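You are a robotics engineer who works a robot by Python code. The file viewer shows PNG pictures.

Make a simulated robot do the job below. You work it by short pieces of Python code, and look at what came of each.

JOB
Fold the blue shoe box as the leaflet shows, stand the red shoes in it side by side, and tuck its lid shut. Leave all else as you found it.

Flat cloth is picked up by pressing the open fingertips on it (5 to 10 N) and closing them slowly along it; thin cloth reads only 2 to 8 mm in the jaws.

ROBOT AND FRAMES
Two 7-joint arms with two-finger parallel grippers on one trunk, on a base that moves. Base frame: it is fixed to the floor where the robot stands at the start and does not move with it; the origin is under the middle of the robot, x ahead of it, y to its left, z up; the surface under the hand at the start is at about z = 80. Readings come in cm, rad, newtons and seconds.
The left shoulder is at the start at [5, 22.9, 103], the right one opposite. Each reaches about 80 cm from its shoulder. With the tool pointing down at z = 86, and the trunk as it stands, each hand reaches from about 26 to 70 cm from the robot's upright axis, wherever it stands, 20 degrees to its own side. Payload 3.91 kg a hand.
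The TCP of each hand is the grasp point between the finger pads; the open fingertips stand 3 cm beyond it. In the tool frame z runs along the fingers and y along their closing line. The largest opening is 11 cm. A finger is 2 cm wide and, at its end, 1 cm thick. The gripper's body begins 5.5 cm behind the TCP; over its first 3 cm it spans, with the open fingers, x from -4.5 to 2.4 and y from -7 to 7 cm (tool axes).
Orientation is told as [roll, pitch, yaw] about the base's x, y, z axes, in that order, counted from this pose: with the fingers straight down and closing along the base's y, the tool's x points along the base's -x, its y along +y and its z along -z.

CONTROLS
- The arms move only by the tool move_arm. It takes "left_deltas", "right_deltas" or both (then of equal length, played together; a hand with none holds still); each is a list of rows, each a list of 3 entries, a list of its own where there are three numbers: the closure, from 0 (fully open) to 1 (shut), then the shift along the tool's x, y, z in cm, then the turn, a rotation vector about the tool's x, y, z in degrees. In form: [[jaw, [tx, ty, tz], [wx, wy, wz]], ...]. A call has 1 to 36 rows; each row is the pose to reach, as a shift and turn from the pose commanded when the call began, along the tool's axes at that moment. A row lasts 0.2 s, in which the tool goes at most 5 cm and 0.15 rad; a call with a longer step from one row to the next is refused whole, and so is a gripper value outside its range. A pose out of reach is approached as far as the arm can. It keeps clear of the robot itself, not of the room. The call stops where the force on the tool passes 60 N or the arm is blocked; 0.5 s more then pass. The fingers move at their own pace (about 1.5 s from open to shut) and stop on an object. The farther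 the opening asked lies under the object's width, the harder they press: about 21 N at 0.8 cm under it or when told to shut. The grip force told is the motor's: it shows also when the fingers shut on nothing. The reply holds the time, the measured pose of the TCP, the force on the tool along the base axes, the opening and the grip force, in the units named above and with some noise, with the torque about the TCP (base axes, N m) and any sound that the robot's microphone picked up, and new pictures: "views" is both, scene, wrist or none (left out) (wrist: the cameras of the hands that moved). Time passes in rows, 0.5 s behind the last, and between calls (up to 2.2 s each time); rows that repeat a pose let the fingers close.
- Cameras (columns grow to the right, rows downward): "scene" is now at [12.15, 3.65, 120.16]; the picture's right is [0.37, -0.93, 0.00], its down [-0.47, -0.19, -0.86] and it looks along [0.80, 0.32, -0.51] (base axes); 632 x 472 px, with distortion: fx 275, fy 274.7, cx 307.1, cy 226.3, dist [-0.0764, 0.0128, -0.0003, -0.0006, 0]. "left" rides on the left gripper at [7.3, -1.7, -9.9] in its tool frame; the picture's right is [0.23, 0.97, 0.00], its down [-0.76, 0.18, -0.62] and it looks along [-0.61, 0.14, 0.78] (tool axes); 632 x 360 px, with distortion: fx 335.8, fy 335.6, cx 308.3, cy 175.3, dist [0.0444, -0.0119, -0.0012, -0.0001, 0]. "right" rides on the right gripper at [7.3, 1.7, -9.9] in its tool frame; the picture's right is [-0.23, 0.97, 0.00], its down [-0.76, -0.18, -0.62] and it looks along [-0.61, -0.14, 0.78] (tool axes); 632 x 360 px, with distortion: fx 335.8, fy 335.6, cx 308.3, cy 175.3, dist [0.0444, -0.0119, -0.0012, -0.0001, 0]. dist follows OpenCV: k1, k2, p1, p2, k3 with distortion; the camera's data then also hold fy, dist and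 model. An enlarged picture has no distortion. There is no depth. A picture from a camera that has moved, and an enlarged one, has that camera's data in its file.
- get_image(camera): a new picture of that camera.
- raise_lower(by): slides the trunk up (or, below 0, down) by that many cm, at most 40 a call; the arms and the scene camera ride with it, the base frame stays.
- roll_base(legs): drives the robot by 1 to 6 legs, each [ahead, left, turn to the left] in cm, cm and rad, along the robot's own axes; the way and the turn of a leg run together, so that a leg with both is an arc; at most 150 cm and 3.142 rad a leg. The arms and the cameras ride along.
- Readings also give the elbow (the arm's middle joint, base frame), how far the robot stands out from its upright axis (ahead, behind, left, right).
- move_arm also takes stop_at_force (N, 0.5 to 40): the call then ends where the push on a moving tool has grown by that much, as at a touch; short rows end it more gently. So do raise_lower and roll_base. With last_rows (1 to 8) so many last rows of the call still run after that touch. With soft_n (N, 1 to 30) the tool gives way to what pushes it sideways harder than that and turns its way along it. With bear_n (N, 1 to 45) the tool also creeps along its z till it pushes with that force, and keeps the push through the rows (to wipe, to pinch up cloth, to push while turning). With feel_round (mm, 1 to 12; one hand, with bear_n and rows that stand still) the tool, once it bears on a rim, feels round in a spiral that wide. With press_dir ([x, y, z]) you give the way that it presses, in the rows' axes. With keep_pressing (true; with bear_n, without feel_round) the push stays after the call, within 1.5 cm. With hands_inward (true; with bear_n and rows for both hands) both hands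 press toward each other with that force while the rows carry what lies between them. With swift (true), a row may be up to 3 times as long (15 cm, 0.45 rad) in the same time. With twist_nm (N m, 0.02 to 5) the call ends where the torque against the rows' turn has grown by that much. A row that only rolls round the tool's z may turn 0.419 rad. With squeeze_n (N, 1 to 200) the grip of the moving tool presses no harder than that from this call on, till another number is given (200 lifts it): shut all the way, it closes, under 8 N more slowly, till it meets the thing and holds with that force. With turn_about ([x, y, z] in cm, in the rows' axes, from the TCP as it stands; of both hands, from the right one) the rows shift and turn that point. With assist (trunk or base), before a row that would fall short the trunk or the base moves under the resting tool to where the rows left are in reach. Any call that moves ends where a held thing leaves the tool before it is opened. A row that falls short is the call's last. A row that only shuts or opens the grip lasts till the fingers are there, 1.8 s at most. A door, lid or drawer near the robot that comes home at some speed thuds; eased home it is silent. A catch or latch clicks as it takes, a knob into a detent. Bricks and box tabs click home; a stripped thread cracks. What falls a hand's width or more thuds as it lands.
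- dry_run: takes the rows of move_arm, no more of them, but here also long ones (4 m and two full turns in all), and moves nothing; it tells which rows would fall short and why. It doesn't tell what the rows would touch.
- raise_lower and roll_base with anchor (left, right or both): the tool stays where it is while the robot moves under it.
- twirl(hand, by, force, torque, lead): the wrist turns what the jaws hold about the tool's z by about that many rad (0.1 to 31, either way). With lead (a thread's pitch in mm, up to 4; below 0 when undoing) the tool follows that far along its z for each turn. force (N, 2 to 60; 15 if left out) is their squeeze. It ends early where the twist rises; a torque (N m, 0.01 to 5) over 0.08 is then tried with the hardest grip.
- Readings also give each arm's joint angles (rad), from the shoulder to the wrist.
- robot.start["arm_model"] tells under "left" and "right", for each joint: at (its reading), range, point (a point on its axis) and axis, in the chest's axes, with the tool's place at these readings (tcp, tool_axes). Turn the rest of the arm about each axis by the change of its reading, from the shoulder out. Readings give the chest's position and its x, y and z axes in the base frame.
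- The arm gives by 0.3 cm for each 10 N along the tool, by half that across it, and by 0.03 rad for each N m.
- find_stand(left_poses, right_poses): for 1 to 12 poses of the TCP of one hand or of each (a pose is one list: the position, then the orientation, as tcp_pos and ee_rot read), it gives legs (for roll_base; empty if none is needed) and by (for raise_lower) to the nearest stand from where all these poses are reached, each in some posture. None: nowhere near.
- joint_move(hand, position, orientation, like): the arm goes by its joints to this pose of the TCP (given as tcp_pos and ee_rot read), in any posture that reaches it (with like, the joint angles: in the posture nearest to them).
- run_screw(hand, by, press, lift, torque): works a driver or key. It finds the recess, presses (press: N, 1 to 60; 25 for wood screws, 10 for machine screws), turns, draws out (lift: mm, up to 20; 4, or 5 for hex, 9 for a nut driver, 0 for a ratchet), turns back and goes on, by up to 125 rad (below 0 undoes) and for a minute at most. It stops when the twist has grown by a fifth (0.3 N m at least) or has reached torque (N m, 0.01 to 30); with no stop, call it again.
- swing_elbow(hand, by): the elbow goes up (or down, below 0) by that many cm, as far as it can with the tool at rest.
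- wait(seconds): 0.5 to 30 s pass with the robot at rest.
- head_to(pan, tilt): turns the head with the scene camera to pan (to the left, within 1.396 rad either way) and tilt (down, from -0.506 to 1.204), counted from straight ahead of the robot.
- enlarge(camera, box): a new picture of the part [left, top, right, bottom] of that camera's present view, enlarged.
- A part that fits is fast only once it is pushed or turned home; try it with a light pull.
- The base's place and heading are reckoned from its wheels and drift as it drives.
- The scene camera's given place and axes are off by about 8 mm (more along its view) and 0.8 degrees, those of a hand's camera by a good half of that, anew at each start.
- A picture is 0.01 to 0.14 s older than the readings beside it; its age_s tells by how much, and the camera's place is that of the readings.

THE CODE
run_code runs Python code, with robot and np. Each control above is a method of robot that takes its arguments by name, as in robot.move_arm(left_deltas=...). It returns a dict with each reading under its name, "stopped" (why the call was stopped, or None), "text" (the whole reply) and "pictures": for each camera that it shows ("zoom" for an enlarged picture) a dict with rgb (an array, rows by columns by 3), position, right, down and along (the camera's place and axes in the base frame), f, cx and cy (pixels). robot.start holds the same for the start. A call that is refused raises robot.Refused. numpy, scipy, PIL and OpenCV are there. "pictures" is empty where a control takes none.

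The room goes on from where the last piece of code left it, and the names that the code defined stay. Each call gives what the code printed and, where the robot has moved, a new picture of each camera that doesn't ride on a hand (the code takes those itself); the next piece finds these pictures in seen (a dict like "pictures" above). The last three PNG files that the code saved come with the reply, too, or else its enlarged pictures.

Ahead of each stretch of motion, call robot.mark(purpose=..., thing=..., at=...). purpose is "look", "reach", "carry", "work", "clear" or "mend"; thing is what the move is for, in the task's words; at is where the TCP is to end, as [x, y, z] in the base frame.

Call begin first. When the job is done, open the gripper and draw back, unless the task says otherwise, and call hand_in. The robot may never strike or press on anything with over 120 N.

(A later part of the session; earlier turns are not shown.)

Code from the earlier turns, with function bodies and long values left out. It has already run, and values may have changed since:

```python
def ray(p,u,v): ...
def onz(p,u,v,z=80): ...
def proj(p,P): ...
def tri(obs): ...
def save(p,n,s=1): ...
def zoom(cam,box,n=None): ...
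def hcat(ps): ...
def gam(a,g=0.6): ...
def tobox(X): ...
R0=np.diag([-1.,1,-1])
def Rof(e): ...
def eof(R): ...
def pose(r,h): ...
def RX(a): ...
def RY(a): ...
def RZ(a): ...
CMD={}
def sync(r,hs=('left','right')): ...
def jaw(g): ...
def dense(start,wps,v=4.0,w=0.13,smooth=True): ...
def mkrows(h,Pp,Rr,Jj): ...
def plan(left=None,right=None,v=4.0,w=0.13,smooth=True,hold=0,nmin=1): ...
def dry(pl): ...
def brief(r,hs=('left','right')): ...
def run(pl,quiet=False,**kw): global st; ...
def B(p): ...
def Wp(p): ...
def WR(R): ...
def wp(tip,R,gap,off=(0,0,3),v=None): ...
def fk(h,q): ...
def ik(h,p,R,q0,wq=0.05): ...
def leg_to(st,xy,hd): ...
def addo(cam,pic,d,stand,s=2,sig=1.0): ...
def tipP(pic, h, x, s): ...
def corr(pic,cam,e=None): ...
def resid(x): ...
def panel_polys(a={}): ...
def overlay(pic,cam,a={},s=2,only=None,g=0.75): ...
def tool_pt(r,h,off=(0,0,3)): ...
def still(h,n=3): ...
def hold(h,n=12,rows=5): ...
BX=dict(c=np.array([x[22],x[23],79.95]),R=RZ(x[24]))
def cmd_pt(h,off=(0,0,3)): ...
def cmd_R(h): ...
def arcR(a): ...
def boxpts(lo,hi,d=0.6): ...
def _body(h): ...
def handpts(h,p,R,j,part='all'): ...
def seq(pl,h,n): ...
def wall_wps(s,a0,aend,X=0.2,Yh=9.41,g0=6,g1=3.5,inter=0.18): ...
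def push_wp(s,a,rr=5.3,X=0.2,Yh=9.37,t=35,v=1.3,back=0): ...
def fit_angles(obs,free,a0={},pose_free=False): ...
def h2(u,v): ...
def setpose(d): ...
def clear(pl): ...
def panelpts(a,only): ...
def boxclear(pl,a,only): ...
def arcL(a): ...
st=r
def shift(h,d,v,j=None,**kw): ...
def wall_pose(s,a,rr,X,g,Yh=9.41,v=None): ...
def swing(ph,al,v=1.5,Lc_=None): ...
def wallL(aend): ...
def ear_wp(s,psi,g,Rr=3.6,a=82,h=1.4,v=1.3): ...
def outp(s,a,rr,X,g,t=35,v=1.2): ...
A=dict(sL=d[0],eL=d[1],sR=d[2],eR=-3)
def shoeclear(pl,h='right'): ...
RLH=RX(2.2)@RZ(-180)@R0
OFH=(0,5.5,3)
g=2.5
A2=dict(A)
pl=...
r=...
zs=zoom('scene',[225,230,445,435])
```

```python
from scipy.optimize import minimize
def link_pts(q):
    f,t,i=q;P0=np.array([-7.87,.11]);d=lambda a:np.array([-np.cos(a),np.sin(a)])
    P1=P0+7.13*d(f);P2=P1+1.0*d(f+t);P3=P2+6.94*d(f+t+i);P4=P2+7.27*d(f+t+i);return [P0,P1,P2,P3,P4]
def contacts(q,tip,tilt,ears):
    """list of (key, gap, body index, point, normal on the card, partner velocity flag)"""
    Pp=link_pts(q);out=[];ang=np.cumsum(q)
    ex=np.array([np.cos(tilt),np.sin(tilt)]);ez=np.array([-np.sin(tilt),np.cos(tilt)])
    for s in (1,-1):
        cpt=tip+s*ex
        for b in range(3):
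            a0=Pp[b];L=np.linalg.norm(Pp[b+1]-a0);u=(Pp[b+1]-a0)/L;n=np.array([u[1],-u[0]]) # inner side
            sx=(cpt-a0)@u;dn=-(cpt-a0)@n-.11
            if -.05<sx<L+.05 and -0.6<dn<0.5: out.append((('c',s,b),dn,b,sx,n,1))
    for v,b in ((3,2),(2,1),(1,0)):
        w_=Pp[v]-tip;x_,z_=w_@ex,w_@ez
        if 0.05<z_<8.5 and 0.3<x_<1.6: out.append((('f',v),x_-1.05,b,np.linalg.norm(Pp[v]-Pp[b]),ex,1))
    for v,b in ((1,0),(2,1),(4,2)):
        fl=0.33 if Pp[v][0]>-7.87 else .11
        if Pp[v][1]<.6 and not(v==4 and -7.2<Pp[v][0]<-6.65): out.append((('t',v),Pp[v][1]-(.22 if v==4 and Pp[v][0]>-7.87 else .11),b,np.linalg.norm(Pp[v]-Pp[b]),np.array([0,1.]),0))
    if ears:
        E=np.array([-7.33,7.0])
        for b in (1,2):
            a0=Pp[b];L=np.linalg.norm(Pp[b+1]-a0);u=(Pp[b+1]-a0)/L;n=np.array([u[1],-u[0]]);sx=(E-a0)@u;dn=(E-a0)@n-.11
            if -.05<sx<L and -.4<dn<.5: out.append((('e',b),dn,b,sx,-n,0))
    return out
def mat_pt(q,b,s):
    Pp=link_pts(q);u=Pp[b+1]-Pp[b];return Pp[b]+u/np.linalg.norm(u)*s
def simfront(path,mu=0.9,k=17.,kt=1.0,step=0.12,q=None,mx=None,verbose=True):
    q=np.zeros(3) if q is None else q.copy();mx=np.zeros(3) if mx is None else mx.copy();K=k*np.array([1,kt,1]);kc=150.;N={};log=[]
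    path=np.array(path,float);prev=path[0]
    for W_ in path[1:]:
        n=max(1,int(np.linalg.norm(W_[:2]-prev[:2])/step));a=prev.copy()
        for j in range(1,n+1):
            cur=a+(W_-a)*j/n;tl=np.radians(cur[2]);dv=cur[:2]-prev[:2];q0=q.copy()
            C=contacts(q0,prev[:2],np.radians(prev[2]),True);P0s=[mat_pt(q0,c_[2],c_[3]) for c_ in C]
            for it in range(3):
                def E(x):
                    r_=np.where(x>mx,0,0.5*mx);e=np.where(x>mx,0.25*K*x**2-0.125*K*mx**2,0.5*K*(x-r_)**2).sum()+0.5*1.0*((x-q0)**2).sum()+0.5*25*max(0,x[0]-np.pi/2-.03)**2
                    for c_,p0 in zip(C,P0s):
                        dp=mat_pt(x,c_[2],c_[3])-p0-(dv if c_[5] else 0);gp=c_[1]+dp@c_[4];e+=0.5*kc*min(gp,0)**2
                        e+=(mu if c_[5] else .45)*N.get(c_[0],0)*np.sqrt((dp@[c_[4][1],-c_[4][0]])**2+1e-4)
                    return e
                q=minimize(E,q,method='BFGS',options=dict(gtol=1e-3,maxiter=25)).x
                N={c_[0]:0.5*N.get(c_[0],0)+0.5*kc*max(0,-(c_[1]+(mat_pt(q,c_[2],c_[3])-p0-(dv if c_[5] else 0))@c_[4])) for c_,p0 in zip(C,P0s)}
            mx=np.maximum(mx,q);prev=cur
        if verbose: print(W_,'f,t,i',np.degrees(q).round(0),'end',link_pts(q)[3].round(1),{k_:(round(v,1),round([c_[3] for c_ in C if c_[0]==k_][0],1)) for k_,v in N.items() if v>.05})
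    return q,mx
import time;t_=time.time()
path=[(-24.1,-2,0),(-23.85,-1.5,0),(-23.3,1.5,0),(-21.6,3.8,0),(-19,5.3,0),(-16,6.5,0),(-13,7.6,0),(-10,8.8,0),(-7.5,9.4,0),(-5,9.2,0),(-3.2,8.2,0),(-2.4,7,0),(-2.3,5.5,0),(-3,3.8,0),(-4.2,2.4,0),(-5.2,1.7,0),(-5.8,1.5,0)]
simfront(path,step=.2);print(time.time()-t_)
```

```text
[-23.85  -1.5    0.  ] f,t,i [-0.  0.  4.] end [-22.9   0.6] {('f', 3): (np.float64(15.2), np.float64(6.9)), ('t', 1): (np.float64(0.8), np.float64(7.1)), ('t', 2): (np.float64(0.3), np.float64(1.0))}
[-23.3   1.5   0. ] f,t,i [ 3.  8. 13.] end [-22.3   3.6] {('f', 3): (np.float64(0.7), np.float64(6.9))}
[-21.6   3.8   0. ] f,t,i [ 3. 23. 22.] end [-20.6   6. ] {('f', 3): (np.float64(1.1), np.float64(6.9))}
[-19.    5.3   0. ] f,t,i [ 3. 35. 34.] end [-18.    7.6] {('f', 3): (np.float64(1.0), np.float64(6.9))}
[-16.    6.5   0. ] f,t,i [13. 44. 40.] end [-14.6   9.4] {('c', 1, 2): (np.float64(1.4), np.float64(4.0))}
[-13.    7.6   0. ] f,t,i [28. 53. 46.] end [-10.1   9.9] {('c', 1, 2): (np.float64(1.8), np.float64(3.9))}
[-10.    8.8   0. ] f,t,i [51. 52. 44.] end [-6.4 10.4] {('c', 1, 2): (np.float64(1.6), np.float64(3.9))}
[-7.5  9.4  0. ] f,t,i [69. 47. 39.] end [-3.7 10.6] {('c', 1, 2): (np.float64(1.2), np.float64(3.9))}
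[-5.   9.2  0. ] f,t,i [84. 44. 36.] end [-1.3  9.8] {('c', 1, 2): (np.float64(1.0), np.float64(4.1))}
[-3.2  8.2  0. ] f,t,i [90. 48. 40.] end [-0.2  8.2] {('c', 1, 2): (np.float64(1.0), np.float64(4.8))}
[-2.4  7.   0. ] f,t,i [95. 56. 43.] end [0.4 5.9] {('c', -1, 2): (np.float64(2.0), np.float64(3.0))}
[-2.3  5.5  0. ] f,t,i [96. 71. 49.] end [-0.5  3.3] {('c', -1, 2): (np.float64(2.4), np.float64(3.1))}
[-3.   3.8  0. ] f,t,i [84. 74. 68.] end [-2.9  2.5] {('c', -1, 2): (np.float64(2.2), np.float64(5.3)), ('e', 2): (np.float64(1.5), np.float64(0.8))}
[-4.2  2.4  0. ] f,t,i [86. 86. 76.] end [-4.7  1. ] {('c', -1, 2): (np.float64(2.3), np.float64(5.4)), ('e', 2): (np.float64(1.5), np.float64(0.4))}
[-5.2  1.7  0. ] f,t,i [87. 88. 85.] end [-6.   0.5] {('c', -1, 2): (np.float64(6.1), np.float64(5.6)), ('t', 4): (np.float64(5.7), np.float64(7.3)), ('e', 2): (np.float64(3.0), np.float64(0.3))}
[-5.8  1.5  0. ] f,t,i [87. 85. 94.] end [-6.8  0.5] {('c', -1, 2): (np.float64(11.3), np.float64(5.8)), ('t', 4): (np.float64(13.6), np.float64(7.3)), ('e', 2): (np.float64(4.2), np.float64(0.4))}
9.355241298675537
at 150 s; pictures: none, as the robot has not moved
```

```python
simfront(path,mu=0.5,kt=0.75,step=.25)
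W=[ear_wp(-1,p,gg,h=hh,v=1.2,a=74) for p,gg,hh in ((135,2.8,2.0),(112,4.4,2.5),(88,5.4,3.2),(62,6,4.0))]
g=11;OFI=(0,5.9,3)
W+=[wp((-13,-4.8,5.5),RX(10)@R0,8,off=(0,4.4,3),v=3),wp((-21,-2.5,4.5),RX(3)@R0,10.5,off=(0,5.65,3),v=3.5),wp((-25.0,-1.6,2),R0,g,off=OFI,v=2.5),wp((-24.7,-1.6,-1.8),R0,g,off=OFI,v=1.5)]
pl=plan(right=W,hold=1);clear(pl);A.update(sR=70,eR=86);boxclear(pl,A,['sR','eR','f','i']);shoeclear(pl);dry(pl)
Sx=corr(seen['scene'],'scene');print('table edge',[B(onz(corr(zs,'scene'),*h2(u,v),79.95))[:2] for u,v in ((100,828),(900,818),(1200,814))])
```

```text
[-23.85  -1.5    0.  ] f,t,i [-0.  0.  4.] end [-22.9   0.6] {('f', 3): (np.float64(14.5), np.float64(6.9)), ('t', 1): (np.float64(0.7), np.float64(7.1)), ('t', 2): (np.float64(0.3), np.float64(1.0))}
[-23.3   1.5   0. ] f,t,i [ 3.  9. 12.] end [-22.3   3.7] {('f', 3): (np.float64(0.6), np.float64(6.9))}
[-21.6   3.8   0. ] f,t,i [ 3. 26. 19.] end [-20.6   6.1] {('f', 3): (np.float64(0.9), np.float64(6.9))}
[-19.    5.3   0. ] f,t,i [17. 30. 21.] end [-18.    9.4] {('f', 3): (np.float64(0.6), np.float64(6.9))}
[-16.    6.5   0. ] f,t,i [28. 35. 24.] end [-15.   11.3] {('f', 3): (np.float64(0.5), np.float64(6.9))}
[-13.    7.6   0. ] f,t,i [54. 34. 18.] end [-10.2  13.5] {('c', 1, 2): (np.float64(2.2), np.float64(0.8))}
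[-10.    8.8   0. ] f,t,i [76. 28. 15.] end [-6.  14.1] {('c', 1, 2): (np.float64(1.2), np.float64(0.8))}
[-7.5  9.4  0. ] f,t,i [86. 34. 19.] end [-2.6 12.6] {('c', 1, 2): (np.float64(1.3), np.float64(1.7))}
[-5.   9.2  0. ] f,t,i [85. 50. 28.] end [-1.1 10. ] {('c', 1, 2): (np.float64(1.2), np.float64(3.5))}
[-3.2  8.2  0. ] f,t,i [75. 62. 40.] end [-2.1  8.1] {('c', 1, 2): (np.float64(0.9), np.float64(6.5))}
[-2.4  7.   0. ] f,t,i [74. 69. 43.] end [-2.1  6.7] {('c', -1, 2): (np.float64(1.2), np.float64(5.3))}
[-2.3  5.5  0. ] f,t,i [76. 62. 65.] end [-2.5  5.1] {('c', -1, 2): (np.float64(4.0), np.float64(6.0)), ('e', 2): (np.float64(8.1), np.float64(1.8))}
[-3.   3.8  0. ] f,t,i [82. 50. 93.] end [-3.3  3. ] {('c', -1, 2): (np.float64(6.0), np.float64(5.9)), ('e', 2): (np.float64(16.7), np.float64(1.4))}
[-4.2  2.4  0. ] f,t,i [86. 80. 82.] end [-4.7  1.1] {('c', -1, 2): (np.float64(2.3), np.float64(5.5)), ('e', 2): (np.float64(3.3), np.float64(0.6))}
[-5.2  1.7  0. ] f,t,i [87. 87. 86.] end [-6.1  0.5] {('c', -1, 2): (np.float64(5.1), np.float64(5.6)), ('t', 4): (np.float64(5.0), np.float64(7.3)), ('e', 2): (np.float64(3.5), np.float64(0.3))}
[-5.8  1.5  0. ] f,t,i [87. 84. 95.] end [-6.8  0.5] {('c', -1, 2): (np.float64(10.0), np.float64(5.8)), ('t', 4): (np.float64(12.0), np.float64(7.3)), ('e', 2): (np.float64(4.6), np.float64(0.4))}
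hand-hand [10.2 10.6 11.7 12.7 13.8 14.9 16.  17.9 20.3 22.2 23.7 23.8 23.8 23.6] 
lowest L,R [ 0.33 -1.8 ] left to neighbour 8.0
right to ['sR', 'eR', 'f', 'i'] [0.4 0.9 0.  0.1 0.  1.4 4.3 4.9 4.5 3.8 2.4 1.4 0.9 0.7]
to shoe [10.  10.4 10.5 10.6 10.4 11.1 13.5 14.5 15.5 16.9 18.4 18.4 18.2 18.1]
15 rows: every row is in reach
table edge [array([-22.04,  15.89]), array([-19.57, -12.18]), array([-18.63, -22.78])]
at 150 s; pictures: scene
```

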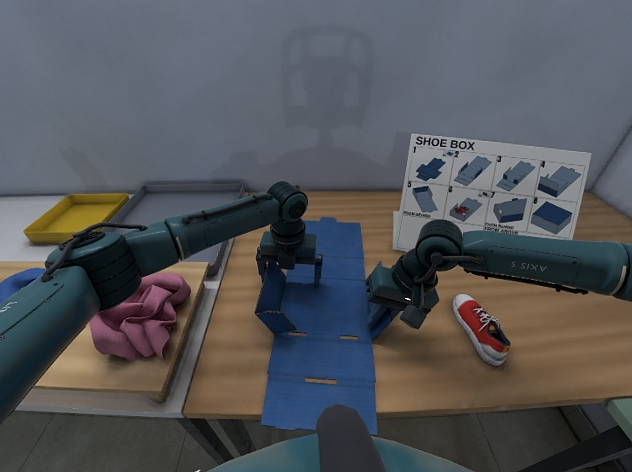

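```python
def fw(X,z,t,Y=-1.8,g=11,roll=0,v=None): return wp((X,Y,z),RX(roll)@RY(-t)@R0,g,off=(0,g/2+.45,3),v=v)
W=[ear_wp(-1,p,gg,h=hh,v=1.2,a=74) for p,gg,hh in ((135,2.8,2.0),(112,4.4,2.5),(88,5.4,3.2),(62,6,4.0))]
W+=[wp((-13,-4.8,5.5),RX(10)@R0,8,off=(0,4.4,3),v=3),wp((-21,-2.5,4.0),RX(3)@RY(-8)@R0,10.5,off=(0,5.65,3),v=3.5),fw(-25,1.5,14,v=2.5),fw(-24.6,-1.0,15,v=1.5),fw(-23.8,-1.8,15,v=1)]
pl=plan(right=W,hold=1);clear(pl);boxclear(pl,A,['f','i']);dry(pl)
robot.mark(purpose='reach', thing='blue shoe box, front wall edge', at=pl['right'][1][0].tolist())
r=run(pl,squeeze_n=200,views='wrist')
zs=zoom('scene',[225,230,445,445]);save(overlay(zs,'scene',A),'b.png')
save(overlay(r['pictures']['right'],'right',A),'a.png')
```

```text
hand-hand [10.2 10.5 11.6 12.6 13.6 14.8 15.7 17.5 20.2 22.6 25.1 26.5 26.5 26.3 25.6] 
lowest L,R [ 0.33 -2.06] left to neighbour 8.0
right to ['f', 'i'] [2.8 2.9 3.3 3.8 4.1 4.6 5.2 4.9 4.3 3.5 2.7 1.8 0.9 0.8 0.3]
16 rows: right hand would fall short: row 12, 13, 14, 15, 16 (row 12: joint 4 at its end (1 is at the shoulder); short by 1.9 cm and 0.052 rad; no clear posture reaches the last pose from here; it does with the base -7.1 cm ahead and 7.1 to the left; it does with the tool turned by [-0.244, 0.07, -0.07] rad about the base axes; with assist the robot looks for a place from which the rows are in reach)
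right: box [-23.5   -8.04   6.42] rot [  1.49 -10.37  -0.24] F [-0.52  0.68 -0.1 ] gap 10.77 grip 0.1 q [ 1.36  0.5  -1.82  2.51 -2.13  1.58 -1.03]
t 153.5 stopped: None ['right hand out of reach, approached as far as the arm can: row 11 (row 11: joint 4 at its end (1 is at the shoulder); short by 0.9 cm and 0.017 rad)', "right joints allow a turn about the tool's z of: [4.363, -2.967]"]
at 154 s; pictures: scene, b.png, a.png
```

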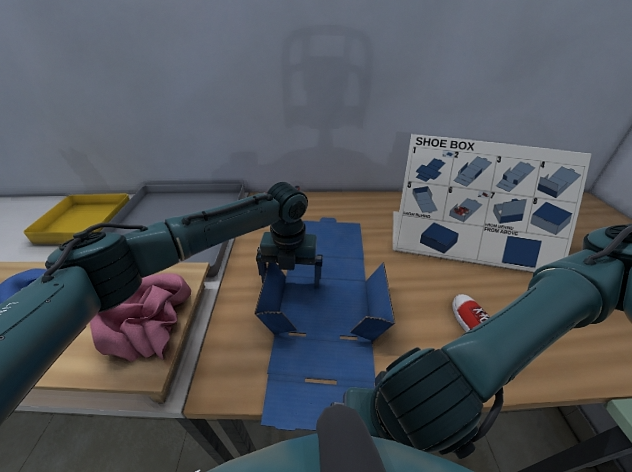

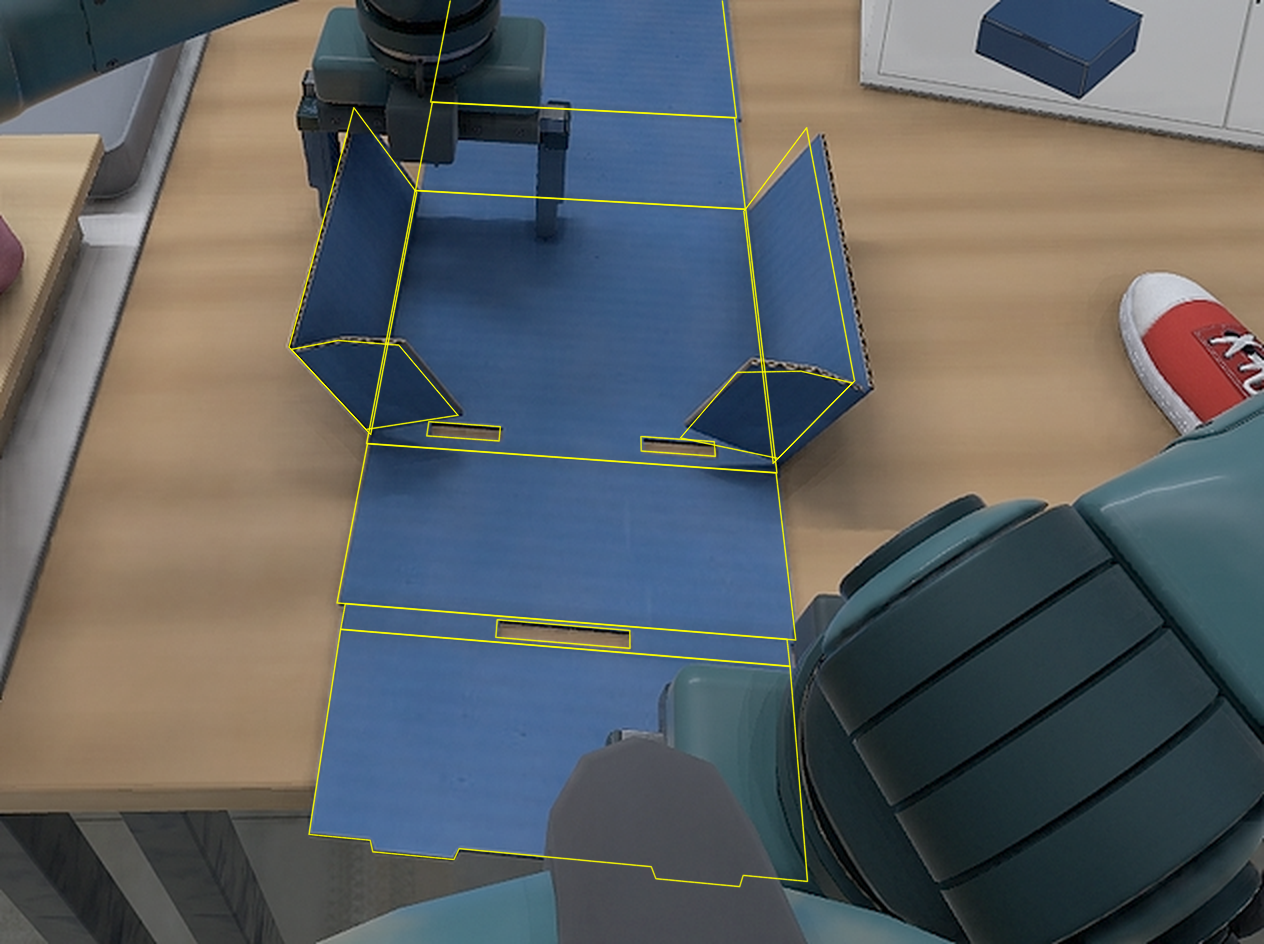

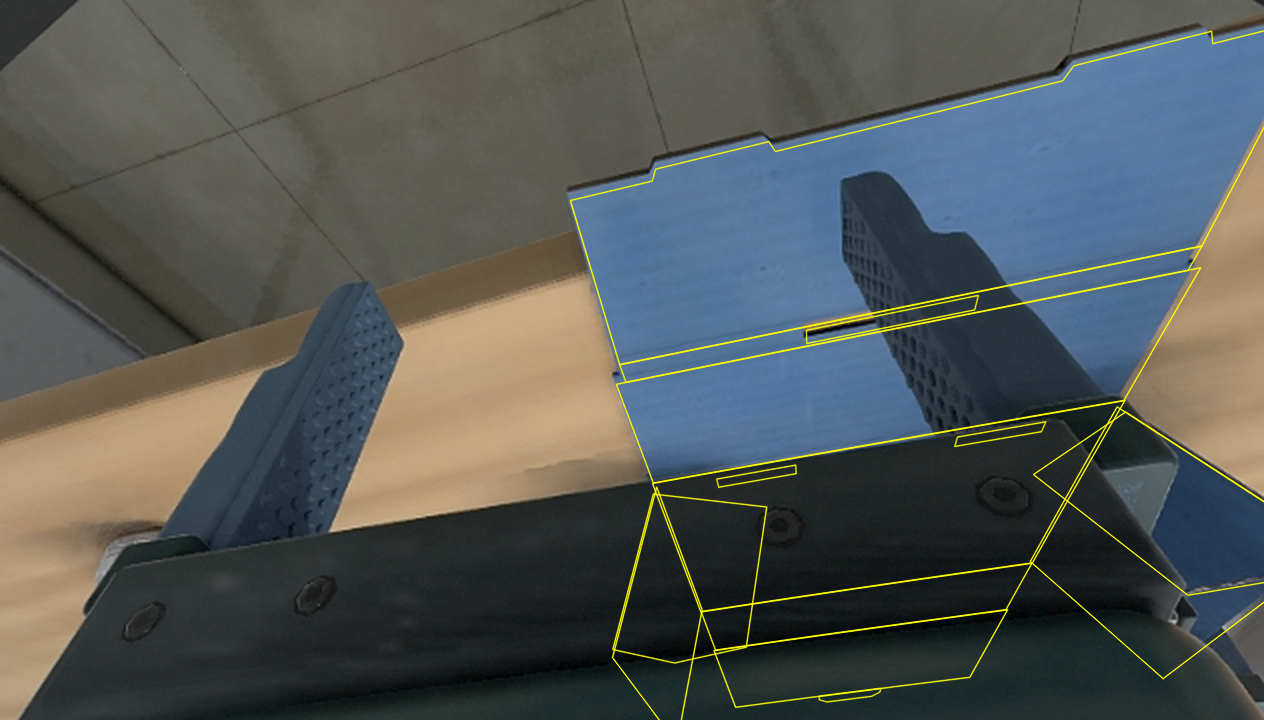

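```python
sync(st,('right',));CMD['right'][2]=0.0
ob=[(zs,'scene',k,i,h2(*uv)) for k,i,uv in [('sR',2,(820,136)),('sR',3,(868,387)),('eR',1,(686,426))]]
d,e=fit_angles(ob,['sR','eR'],dict(sR=65,eR=85));print(d,e);A.update(sR=d[0],eR=d[1])
for t,Y in ((4,-1.8),(7,0.5),(4,0.5)):
    W=[fw(-24.4,2.6,t-1,Y,v=1.5),fw(-24.6,0.5,t,Y,v=1.5),fw(-24.3,-1.8,t,Y,v=1.2),fw(-23.6,0,t,Y),fw(-23.1,1.5,t,Y),fw(-21.3,3.8,t,Y),fw(-18.3,5,t+4,Y),fw(-15.6,6.3,t+4,Y),fw(-10,8.6,t,Y)]
    pl=plan(right=W);print(t,Y,end=' ');dry(pl)
```

```text
[63.69 89.31] 1.950018292879463
4 -1.8 10 rows: every row is in reach
7 0.5 11 rows: every row is in reach
4 0.5 10 rows: every row is in reach
at 154 s; pictures: scene
```

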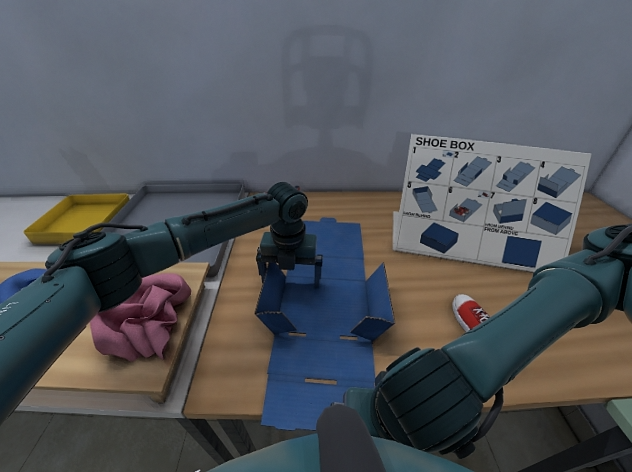

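```python
Y=-2.0
pl=plan(right=[fw(-24.4,2.6,3,Y,v=1.5),fw(-24.7,0.5,4,Y,v=1.2),fw(-24.5,-1.6,4,Y,v=1.2),fw(-24.05,-2.0,4,Y,v=.5)]);dry(pl)
robot.mark(purpose='reach', thing='blue shoe box, front wall edge', at=pl['right'][1][0].tolist())
r=run(pl)
W=[fw(-23.8,-1.7,4,Y,v=.3),fw(-23.65,-0.3,4,Y,v=.6),fw(-23.1,1.5,4,Y,v=.9),fw(-21.3,3.8,5,Y),fw(-18.5,5.2,7,Y),fw(-15.7,6.4,8,Y),fw(-12.9,7.5,7,Y),fw(-10,8.6,5,Y)]
pl=plan(right=W,v=1.3,hold=1);clear(pl);dry(pl)
robot.mark(purpose='work', thing='blue shoe box, fold the front wall up', at=pl['right'][1][0].tolist())
r=run(pl,views='wrist');brief(r,('left',))
A.update(f=65,t=38,i=30)
zs=zoom('scene',[225,230,445,445]);save(overlay(zs,'scene',A),'b.png')
save(overlay(r['pictures']['right'],'right',A),'a.png')
```

```text
6 rows: every row is in reach
right: box [-24.14  -7.93   0.56] rot [ 0.11 -3.67 -0.01] F [-0.66  0.12  0.1 ] gap 10.77 grip 0.0 q [ 1.25  0.5  -1.92  2.37 -2.19  1.47 -1.12]
t 155.1 stopped: None ["right joints allow a turn about the tool's z of: [4.538, -2.443]"]
hand-hand [24.  23.9 23.9 23.8 23.6 23.3 22.8 22.  21.2 20.3 19.4 18.5 17.6 16.5 15.4 14.3 13.3 12.2] 
lowest L,R [ 0.33 -1.87] left to neighbour 8.0
19 rows: every row is in reach
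right: box [-10.03  -8.07  10.94] rot [ 0.11 -4.93 -0.18] F [ 0.13  0.98 -0.2 ] gap 10.98 grip 0.1 q [ 1.51  0.6  -1.64  2.1  -1.75  1.51 -1.57]
t 159.2 stopped: None ["right joints allow a turn about the tool's z of: [4.712, -1.396]"]
left: box [6.07 7.71 3.33] rot [ -0.46   0.34 179.79] F [ 0.23  2.37 17.6 ] gap 10.87 grip 0.1 q [ 1.26  0.22 -1.43  1.13  1.26 -1.51 -2.31]
t 159.2 stopped: None ["right joints allow a turn about the tool's z of: [4.712, -1.396]"]
at 159 s; pictures: scene, b.png, a.png
```

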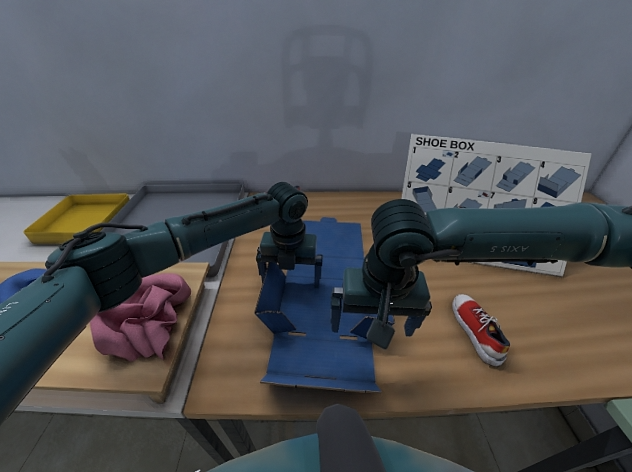

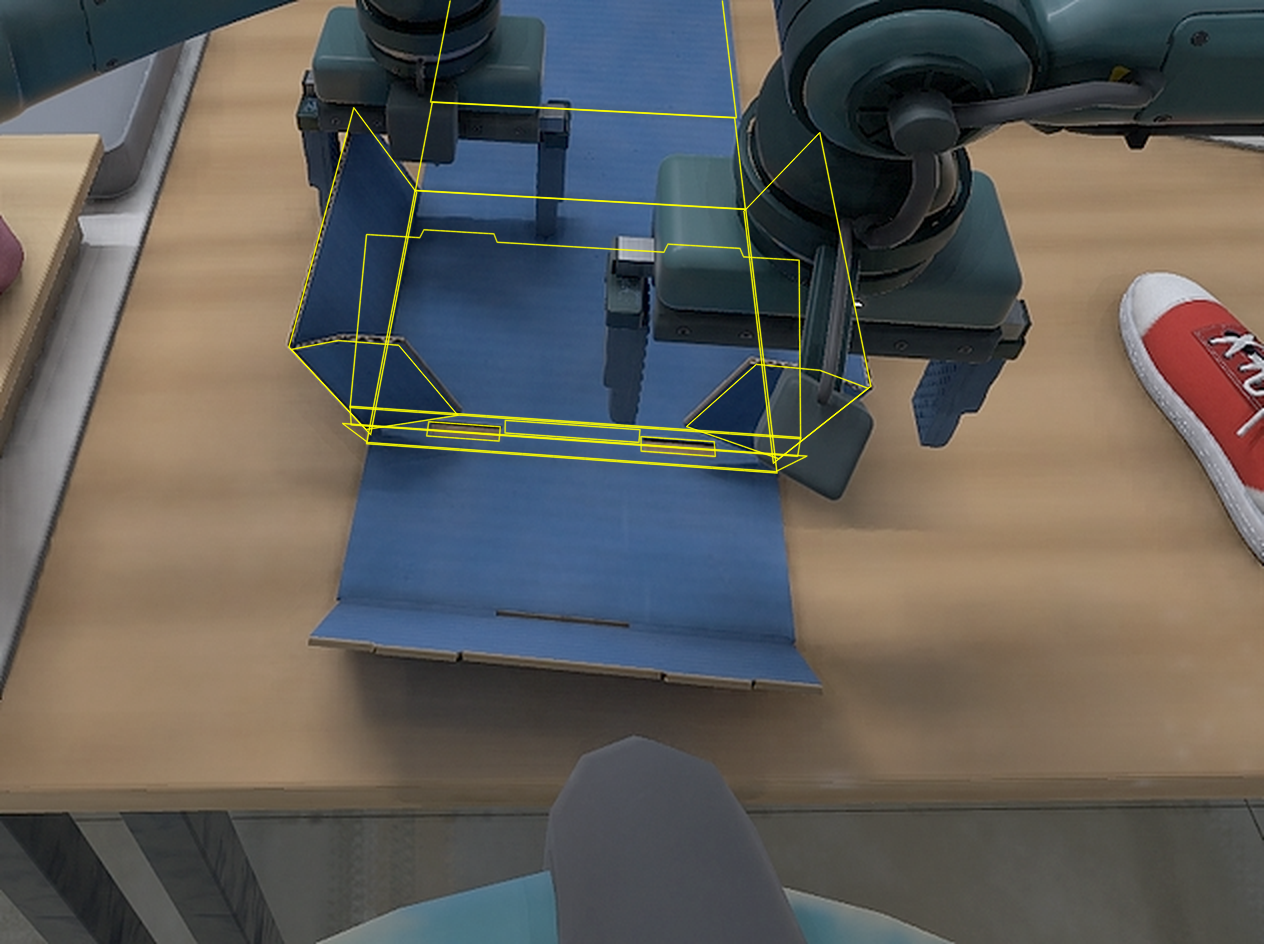

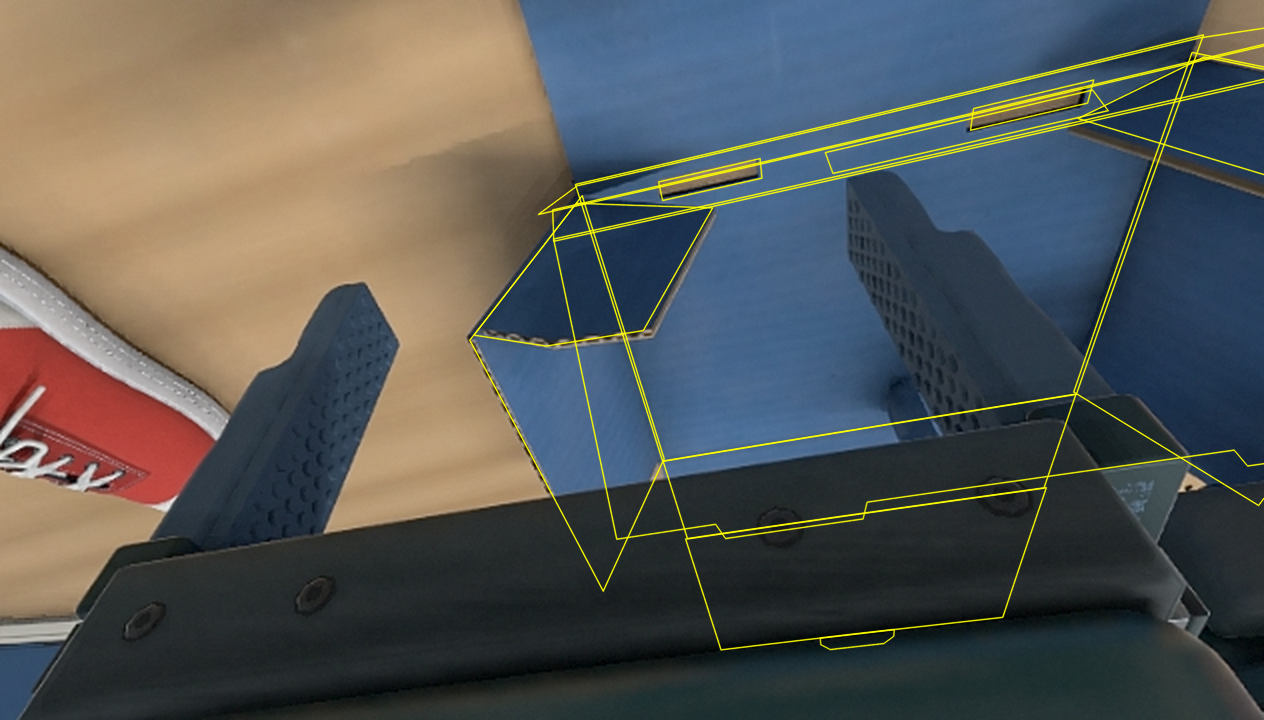

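```python
ob=[(zs,'scene',k,i,h2(*uv)) for k,i,uv in [('i',10,(311,637)),('i',1,(821,684)),('f',2,(338,599)),('f',1,(794,640)),('tslot',3,(497,611)),('tslot',0,(628,622)),('tslot',2,(497,615)),('tslot',1,(628,627))]]
d,e=fit_angles(ob,['f','t','i'],dict(f=1,t=36,i=36));print(d,e);A.update(f=d[0],t=d[1],i=d[2])
z2=zoom('scene',[255,360,325,405]);save(overlay(z2,'scene',A,g=.6),'a.png')
print(link_pts(np.radians(d)))
brief(st)
```

```text
[ 1.09 57.79 -1.96] 1.4185699407892116
[array([-7.87,  0.11]), array([-15.  ,   0.25]), array([-15.52,   1.1 ]), array([-19.3 ,   6.92]), array([-19.48,   7.19])]
left: box [6.07 7.71 3.33] rot [ -0.46   0.34 179.79] F [ 0.23  2.37 17.6 ] gap 10.87 grip 0.1 q [ 1.26  0.22 -1.43  1.13  1.26 -1.51 -2.31]
right: box [-10.03  -8.07  10.94] rot [ 0.11 -4.93 -0.18] F [ 0.13  0.98 -0.2 ] gap 10.98 grip 0.1 q [ 1.51  0.6  -1.64  2.1  -1.75  1.51 -1.57]
t 159.2 stopped: None ["right joints allow a turn about the tool's z of: [4.712, -1.396]"]
at 159 s; pictures: a.png
```

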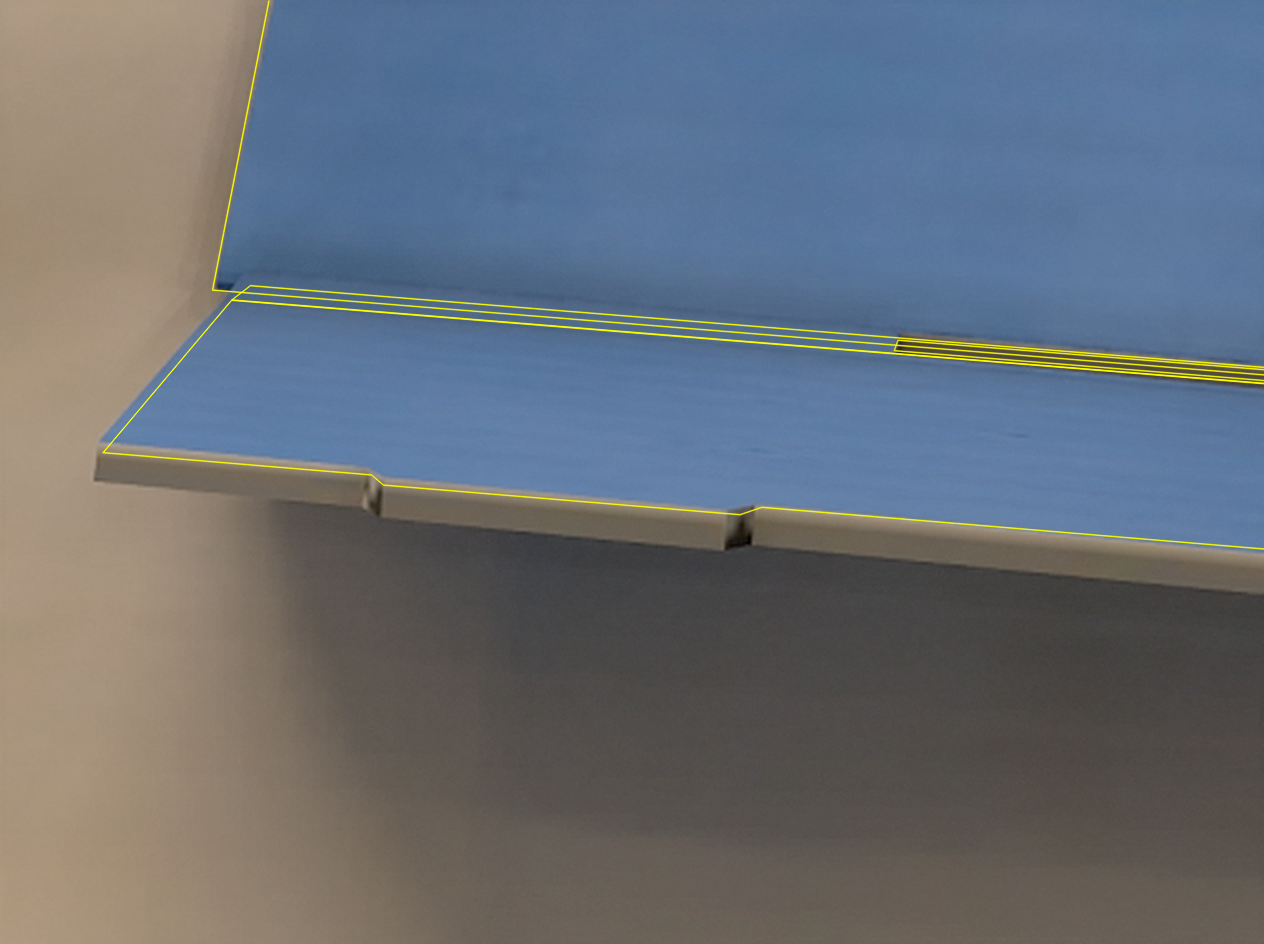

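```python
A.update(f=1,t=57,i=-1)
YF=-2.2
def RF(direction): return RY(direction-90)@RZ(-90)@R0      # tool axis along a card that points in this direction; +y finger is the far one
def dvec(a): return np.array([-np.cos(np.radians(a)),0,np.sin(np.radians(a))])
def hT(f,r=7.13): return np.array([-7.87,YF,.125])+r*dvec(f)
def pinch_wp(f,dr,g=0,rr=4.6,v=None): return wp(hT(f)+rr*dvec(dr),RF(dr),g,v=v)
def Nwp(X,z,dr,g,v=None,Y=None): return wp((X,YF if Y is None else Y,z),RF(dr),g,off=(0,-g/2,3),v=v)
print(RF(75))
pl=plan(right=[wp((-13.5,-5,11.5),RY(-10)@RZ(-45)@R0,9),pinch_wp(0,76,7.5,rr=9.5),pinch_wp(0,76,7.2,rr=4.6,v=1.8)],w=0.14,hold=1);clear(pl);boxclear(pl,A,['f','i','eR','sR']);dry(pl)
```

```text
[[-0.    0.97  0.26]
 [ 1.    0.    0.  ]
 [-0.    0.26 -0.97]]
hand-hand [11.9 11.7 11.6 11.8 12.  12.4 13.  13.7 14.3 14.9 15.4 15.4 15.1 14.7] 
lowest L,R [0.33 3.48] left to neighbour 8.0
right to ['f', 'i', 'eR', 'sR'] [4.1 5.4 5.9 4.9 4.2 3.7 3.1 2.9 2.6 2.3 2.  1.5 1.3 1.1]
15 rows: every row is in reach
at 159 s; pictures: scene
```

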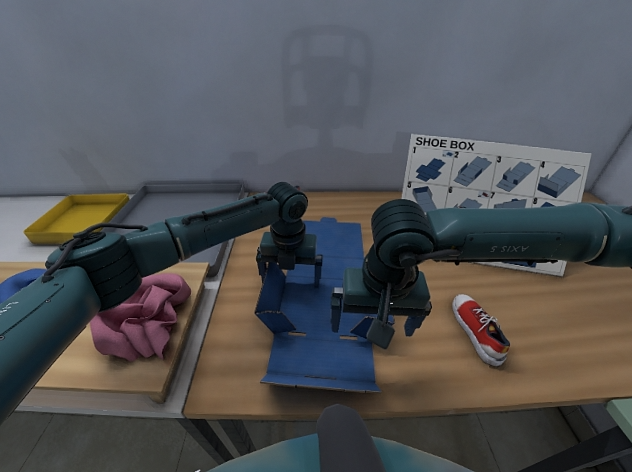

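```python
sync(st,('left',));CMD['left'][2]=0.0
yi=tool_pt(st,'left',(0,st['left_finger_gap']/2,3))[1];gnew=9.72-yi;print(yi,gnew)
plL=shift('left',(0,-(st['left_finger_gap']-gnew)/2,0),0.2,j=jaw(gnew),hold=2)
robot.mark(purpose='work', thing='blue shoe box, hold the left side wall upright', at=plL['left'][1][0].tolist())
r=run(plL,bear_n=20,press_dir=(CMD['left'][1].T@[0,0,-1.]).tolist(),keep_pressing=True)
gl=r['left_finger_gap'];print(tool_pt(r,'left',(0,gl/2,3)),tool_pt(r,'left',(0,-gl/2,-4)))
robot.mark(purpose='reach', thing='blue shoe box, inner wall', at=pl['right'][1][0].tolist())
r=run(pl,views='wrist')
A.update(sL=88)
zs=zoom('scene',[225,230,445,425]);save(overlay(zs,'scene',A),'b.png')
save(overlay(r['pictures']['right'],'right',A),'a.png')
```

```text
2.3020193716523565 7.417980628347644
left: box [5.98 5.94 3.28] rot [ -0.34   0.23 179.67] F [ 0.22  1.01 19.6 ] gap 7.33 grip 0.1 q [ 1.26  0.17 -1.43  1.1   1.26 -1.51 -2.3 ]
t 161.6 stopped: None ["left joints allow a turn about the tool's z of: [0.698, -5.76]"]
[5.97 2.3  0.26] [5.99 9.58 7.3 ]
right: box [-16.64  -1.92   7.05] rot [ 13.98   0.   -90.36] F [ 0.15 -0.16  0.1 ] gap 7.17 grip 0.1 q [ 1.38  0.34 -1.71  2.22 -2.06  1.62  0.4 ]
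t 165.3 stopped: None ["right joints allow a turn about the tool's z of: [2.793, -3.665]"]
at 165 s; pictures: scene, b.png, a.png
```

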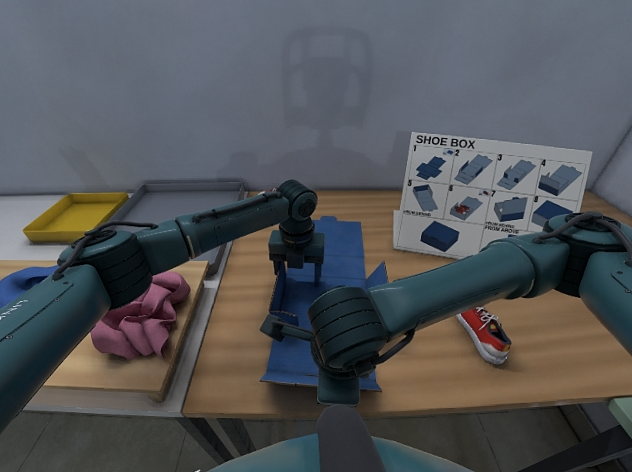

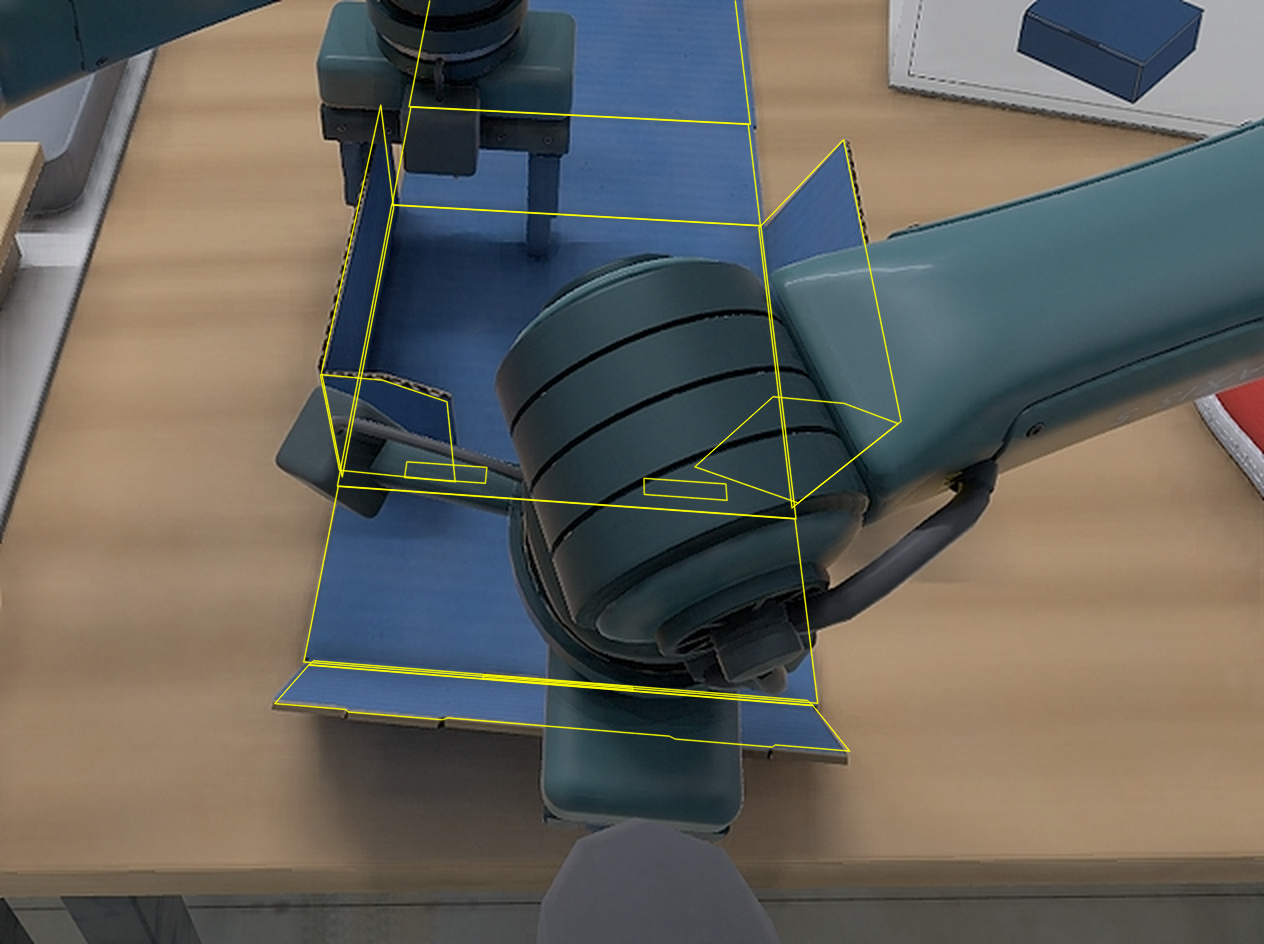

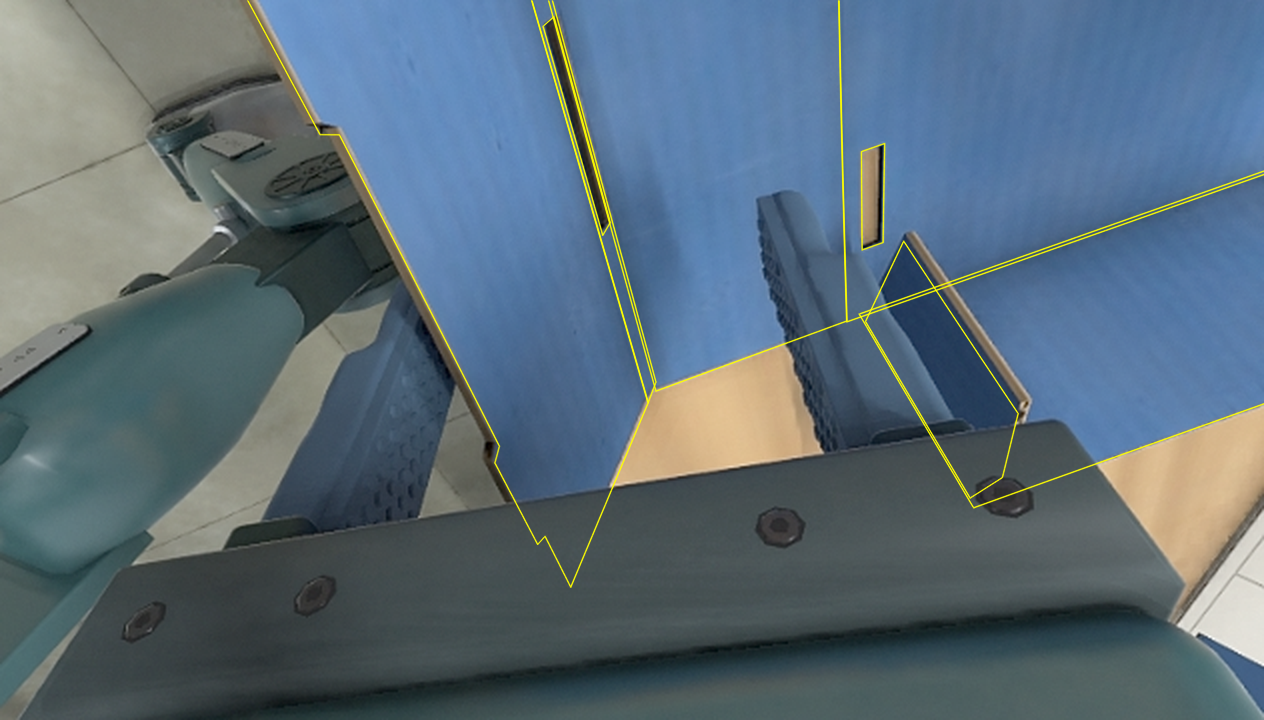

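```python
sync(st,('right',));tip=tool_pt(st,'right');YF=tip[1];rr=float((tip-hT(0))@dvec(76));print(tip,rr,(tip-hT(0))@dvec(166))
robot.mark(purpose='work', thing='blue shoe box, fold the front wall up', at=pinch_wp(58,106,0,rr)[0].tolist())
r=run(plan(right=[pinch_wp(0,77,0,rr)],hold=1))
W=[pinch_wp(f,dr,0,rr,v=v_) for f,dr,v_ in [(1,88,.6),(5,97,.6),(14,103,.8),(28,106,1),(43,107,1),(58,107,1)]]
pl=plan(right=W,w=0.1,hold=1);clear(pl);dry(pl)
r=run(pl,views='wrist',stop_at_force=18);brief(r,('left',))
A.update(f=58,t=49,i=0)
zs=zoom('scene',[225,230,445,425]);save(overlay(zs,'scene',A),'b.png')
save(overlay(r['pictures']['right'],'right',A),'a.png')
```

```text
[-15.92  -1.92   4.14] 4.116918775832468 0.07950135216797886
right: box [-16.73  -2.17   6.99] rot [ 12.72  -0.06 -90.31] F [ 0.05 -0.51  0.3 ] gap 0.24 grip 21.1 q [ 1.38  0.35 -1.7   2.21 -2.04  1.61  0.38]
t 166.8 stopped: None ["right joints allow a turn about the tool's z of: [2.793, -3.665]"]
hand-hand [13.5 12.4 11.5 10.1  8.6  7.2  6.4  5.8  5.2  4.4  3.8  3.2] 
lowest L,R [0.25 4.05] left to neighbour 11.6
13 rows: every row is in reach
right: box [-9.53 -2.21 12.65] rot [-17.13   0.23 -90.19] F [-0.71 -4.6  -2.8 ] gap 0.24 grip 21.4 q [ 1.42  0.37 -1.46  1.7  -1.41  1.69 -0.16]
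t 171.2 stopped: None ["right joints allow a turn about the tool's z of: [3.665, -2.793]"]
left: box [5.99 5.92 3.28] rot [ -0.46   0.17 179.67] F [-0.14  2.57 20.5 ] gap 7.34 grip 0.1 q [ 1.27  0.17 -1.43  1.1   1.26 -1.52 -2.3 ]
t 171.2 stopped: None ["right joints allow a turn about the tool's z of: [3.665, -2.793]"]
at 171 s; pictures: scene, b.png, a.png
```

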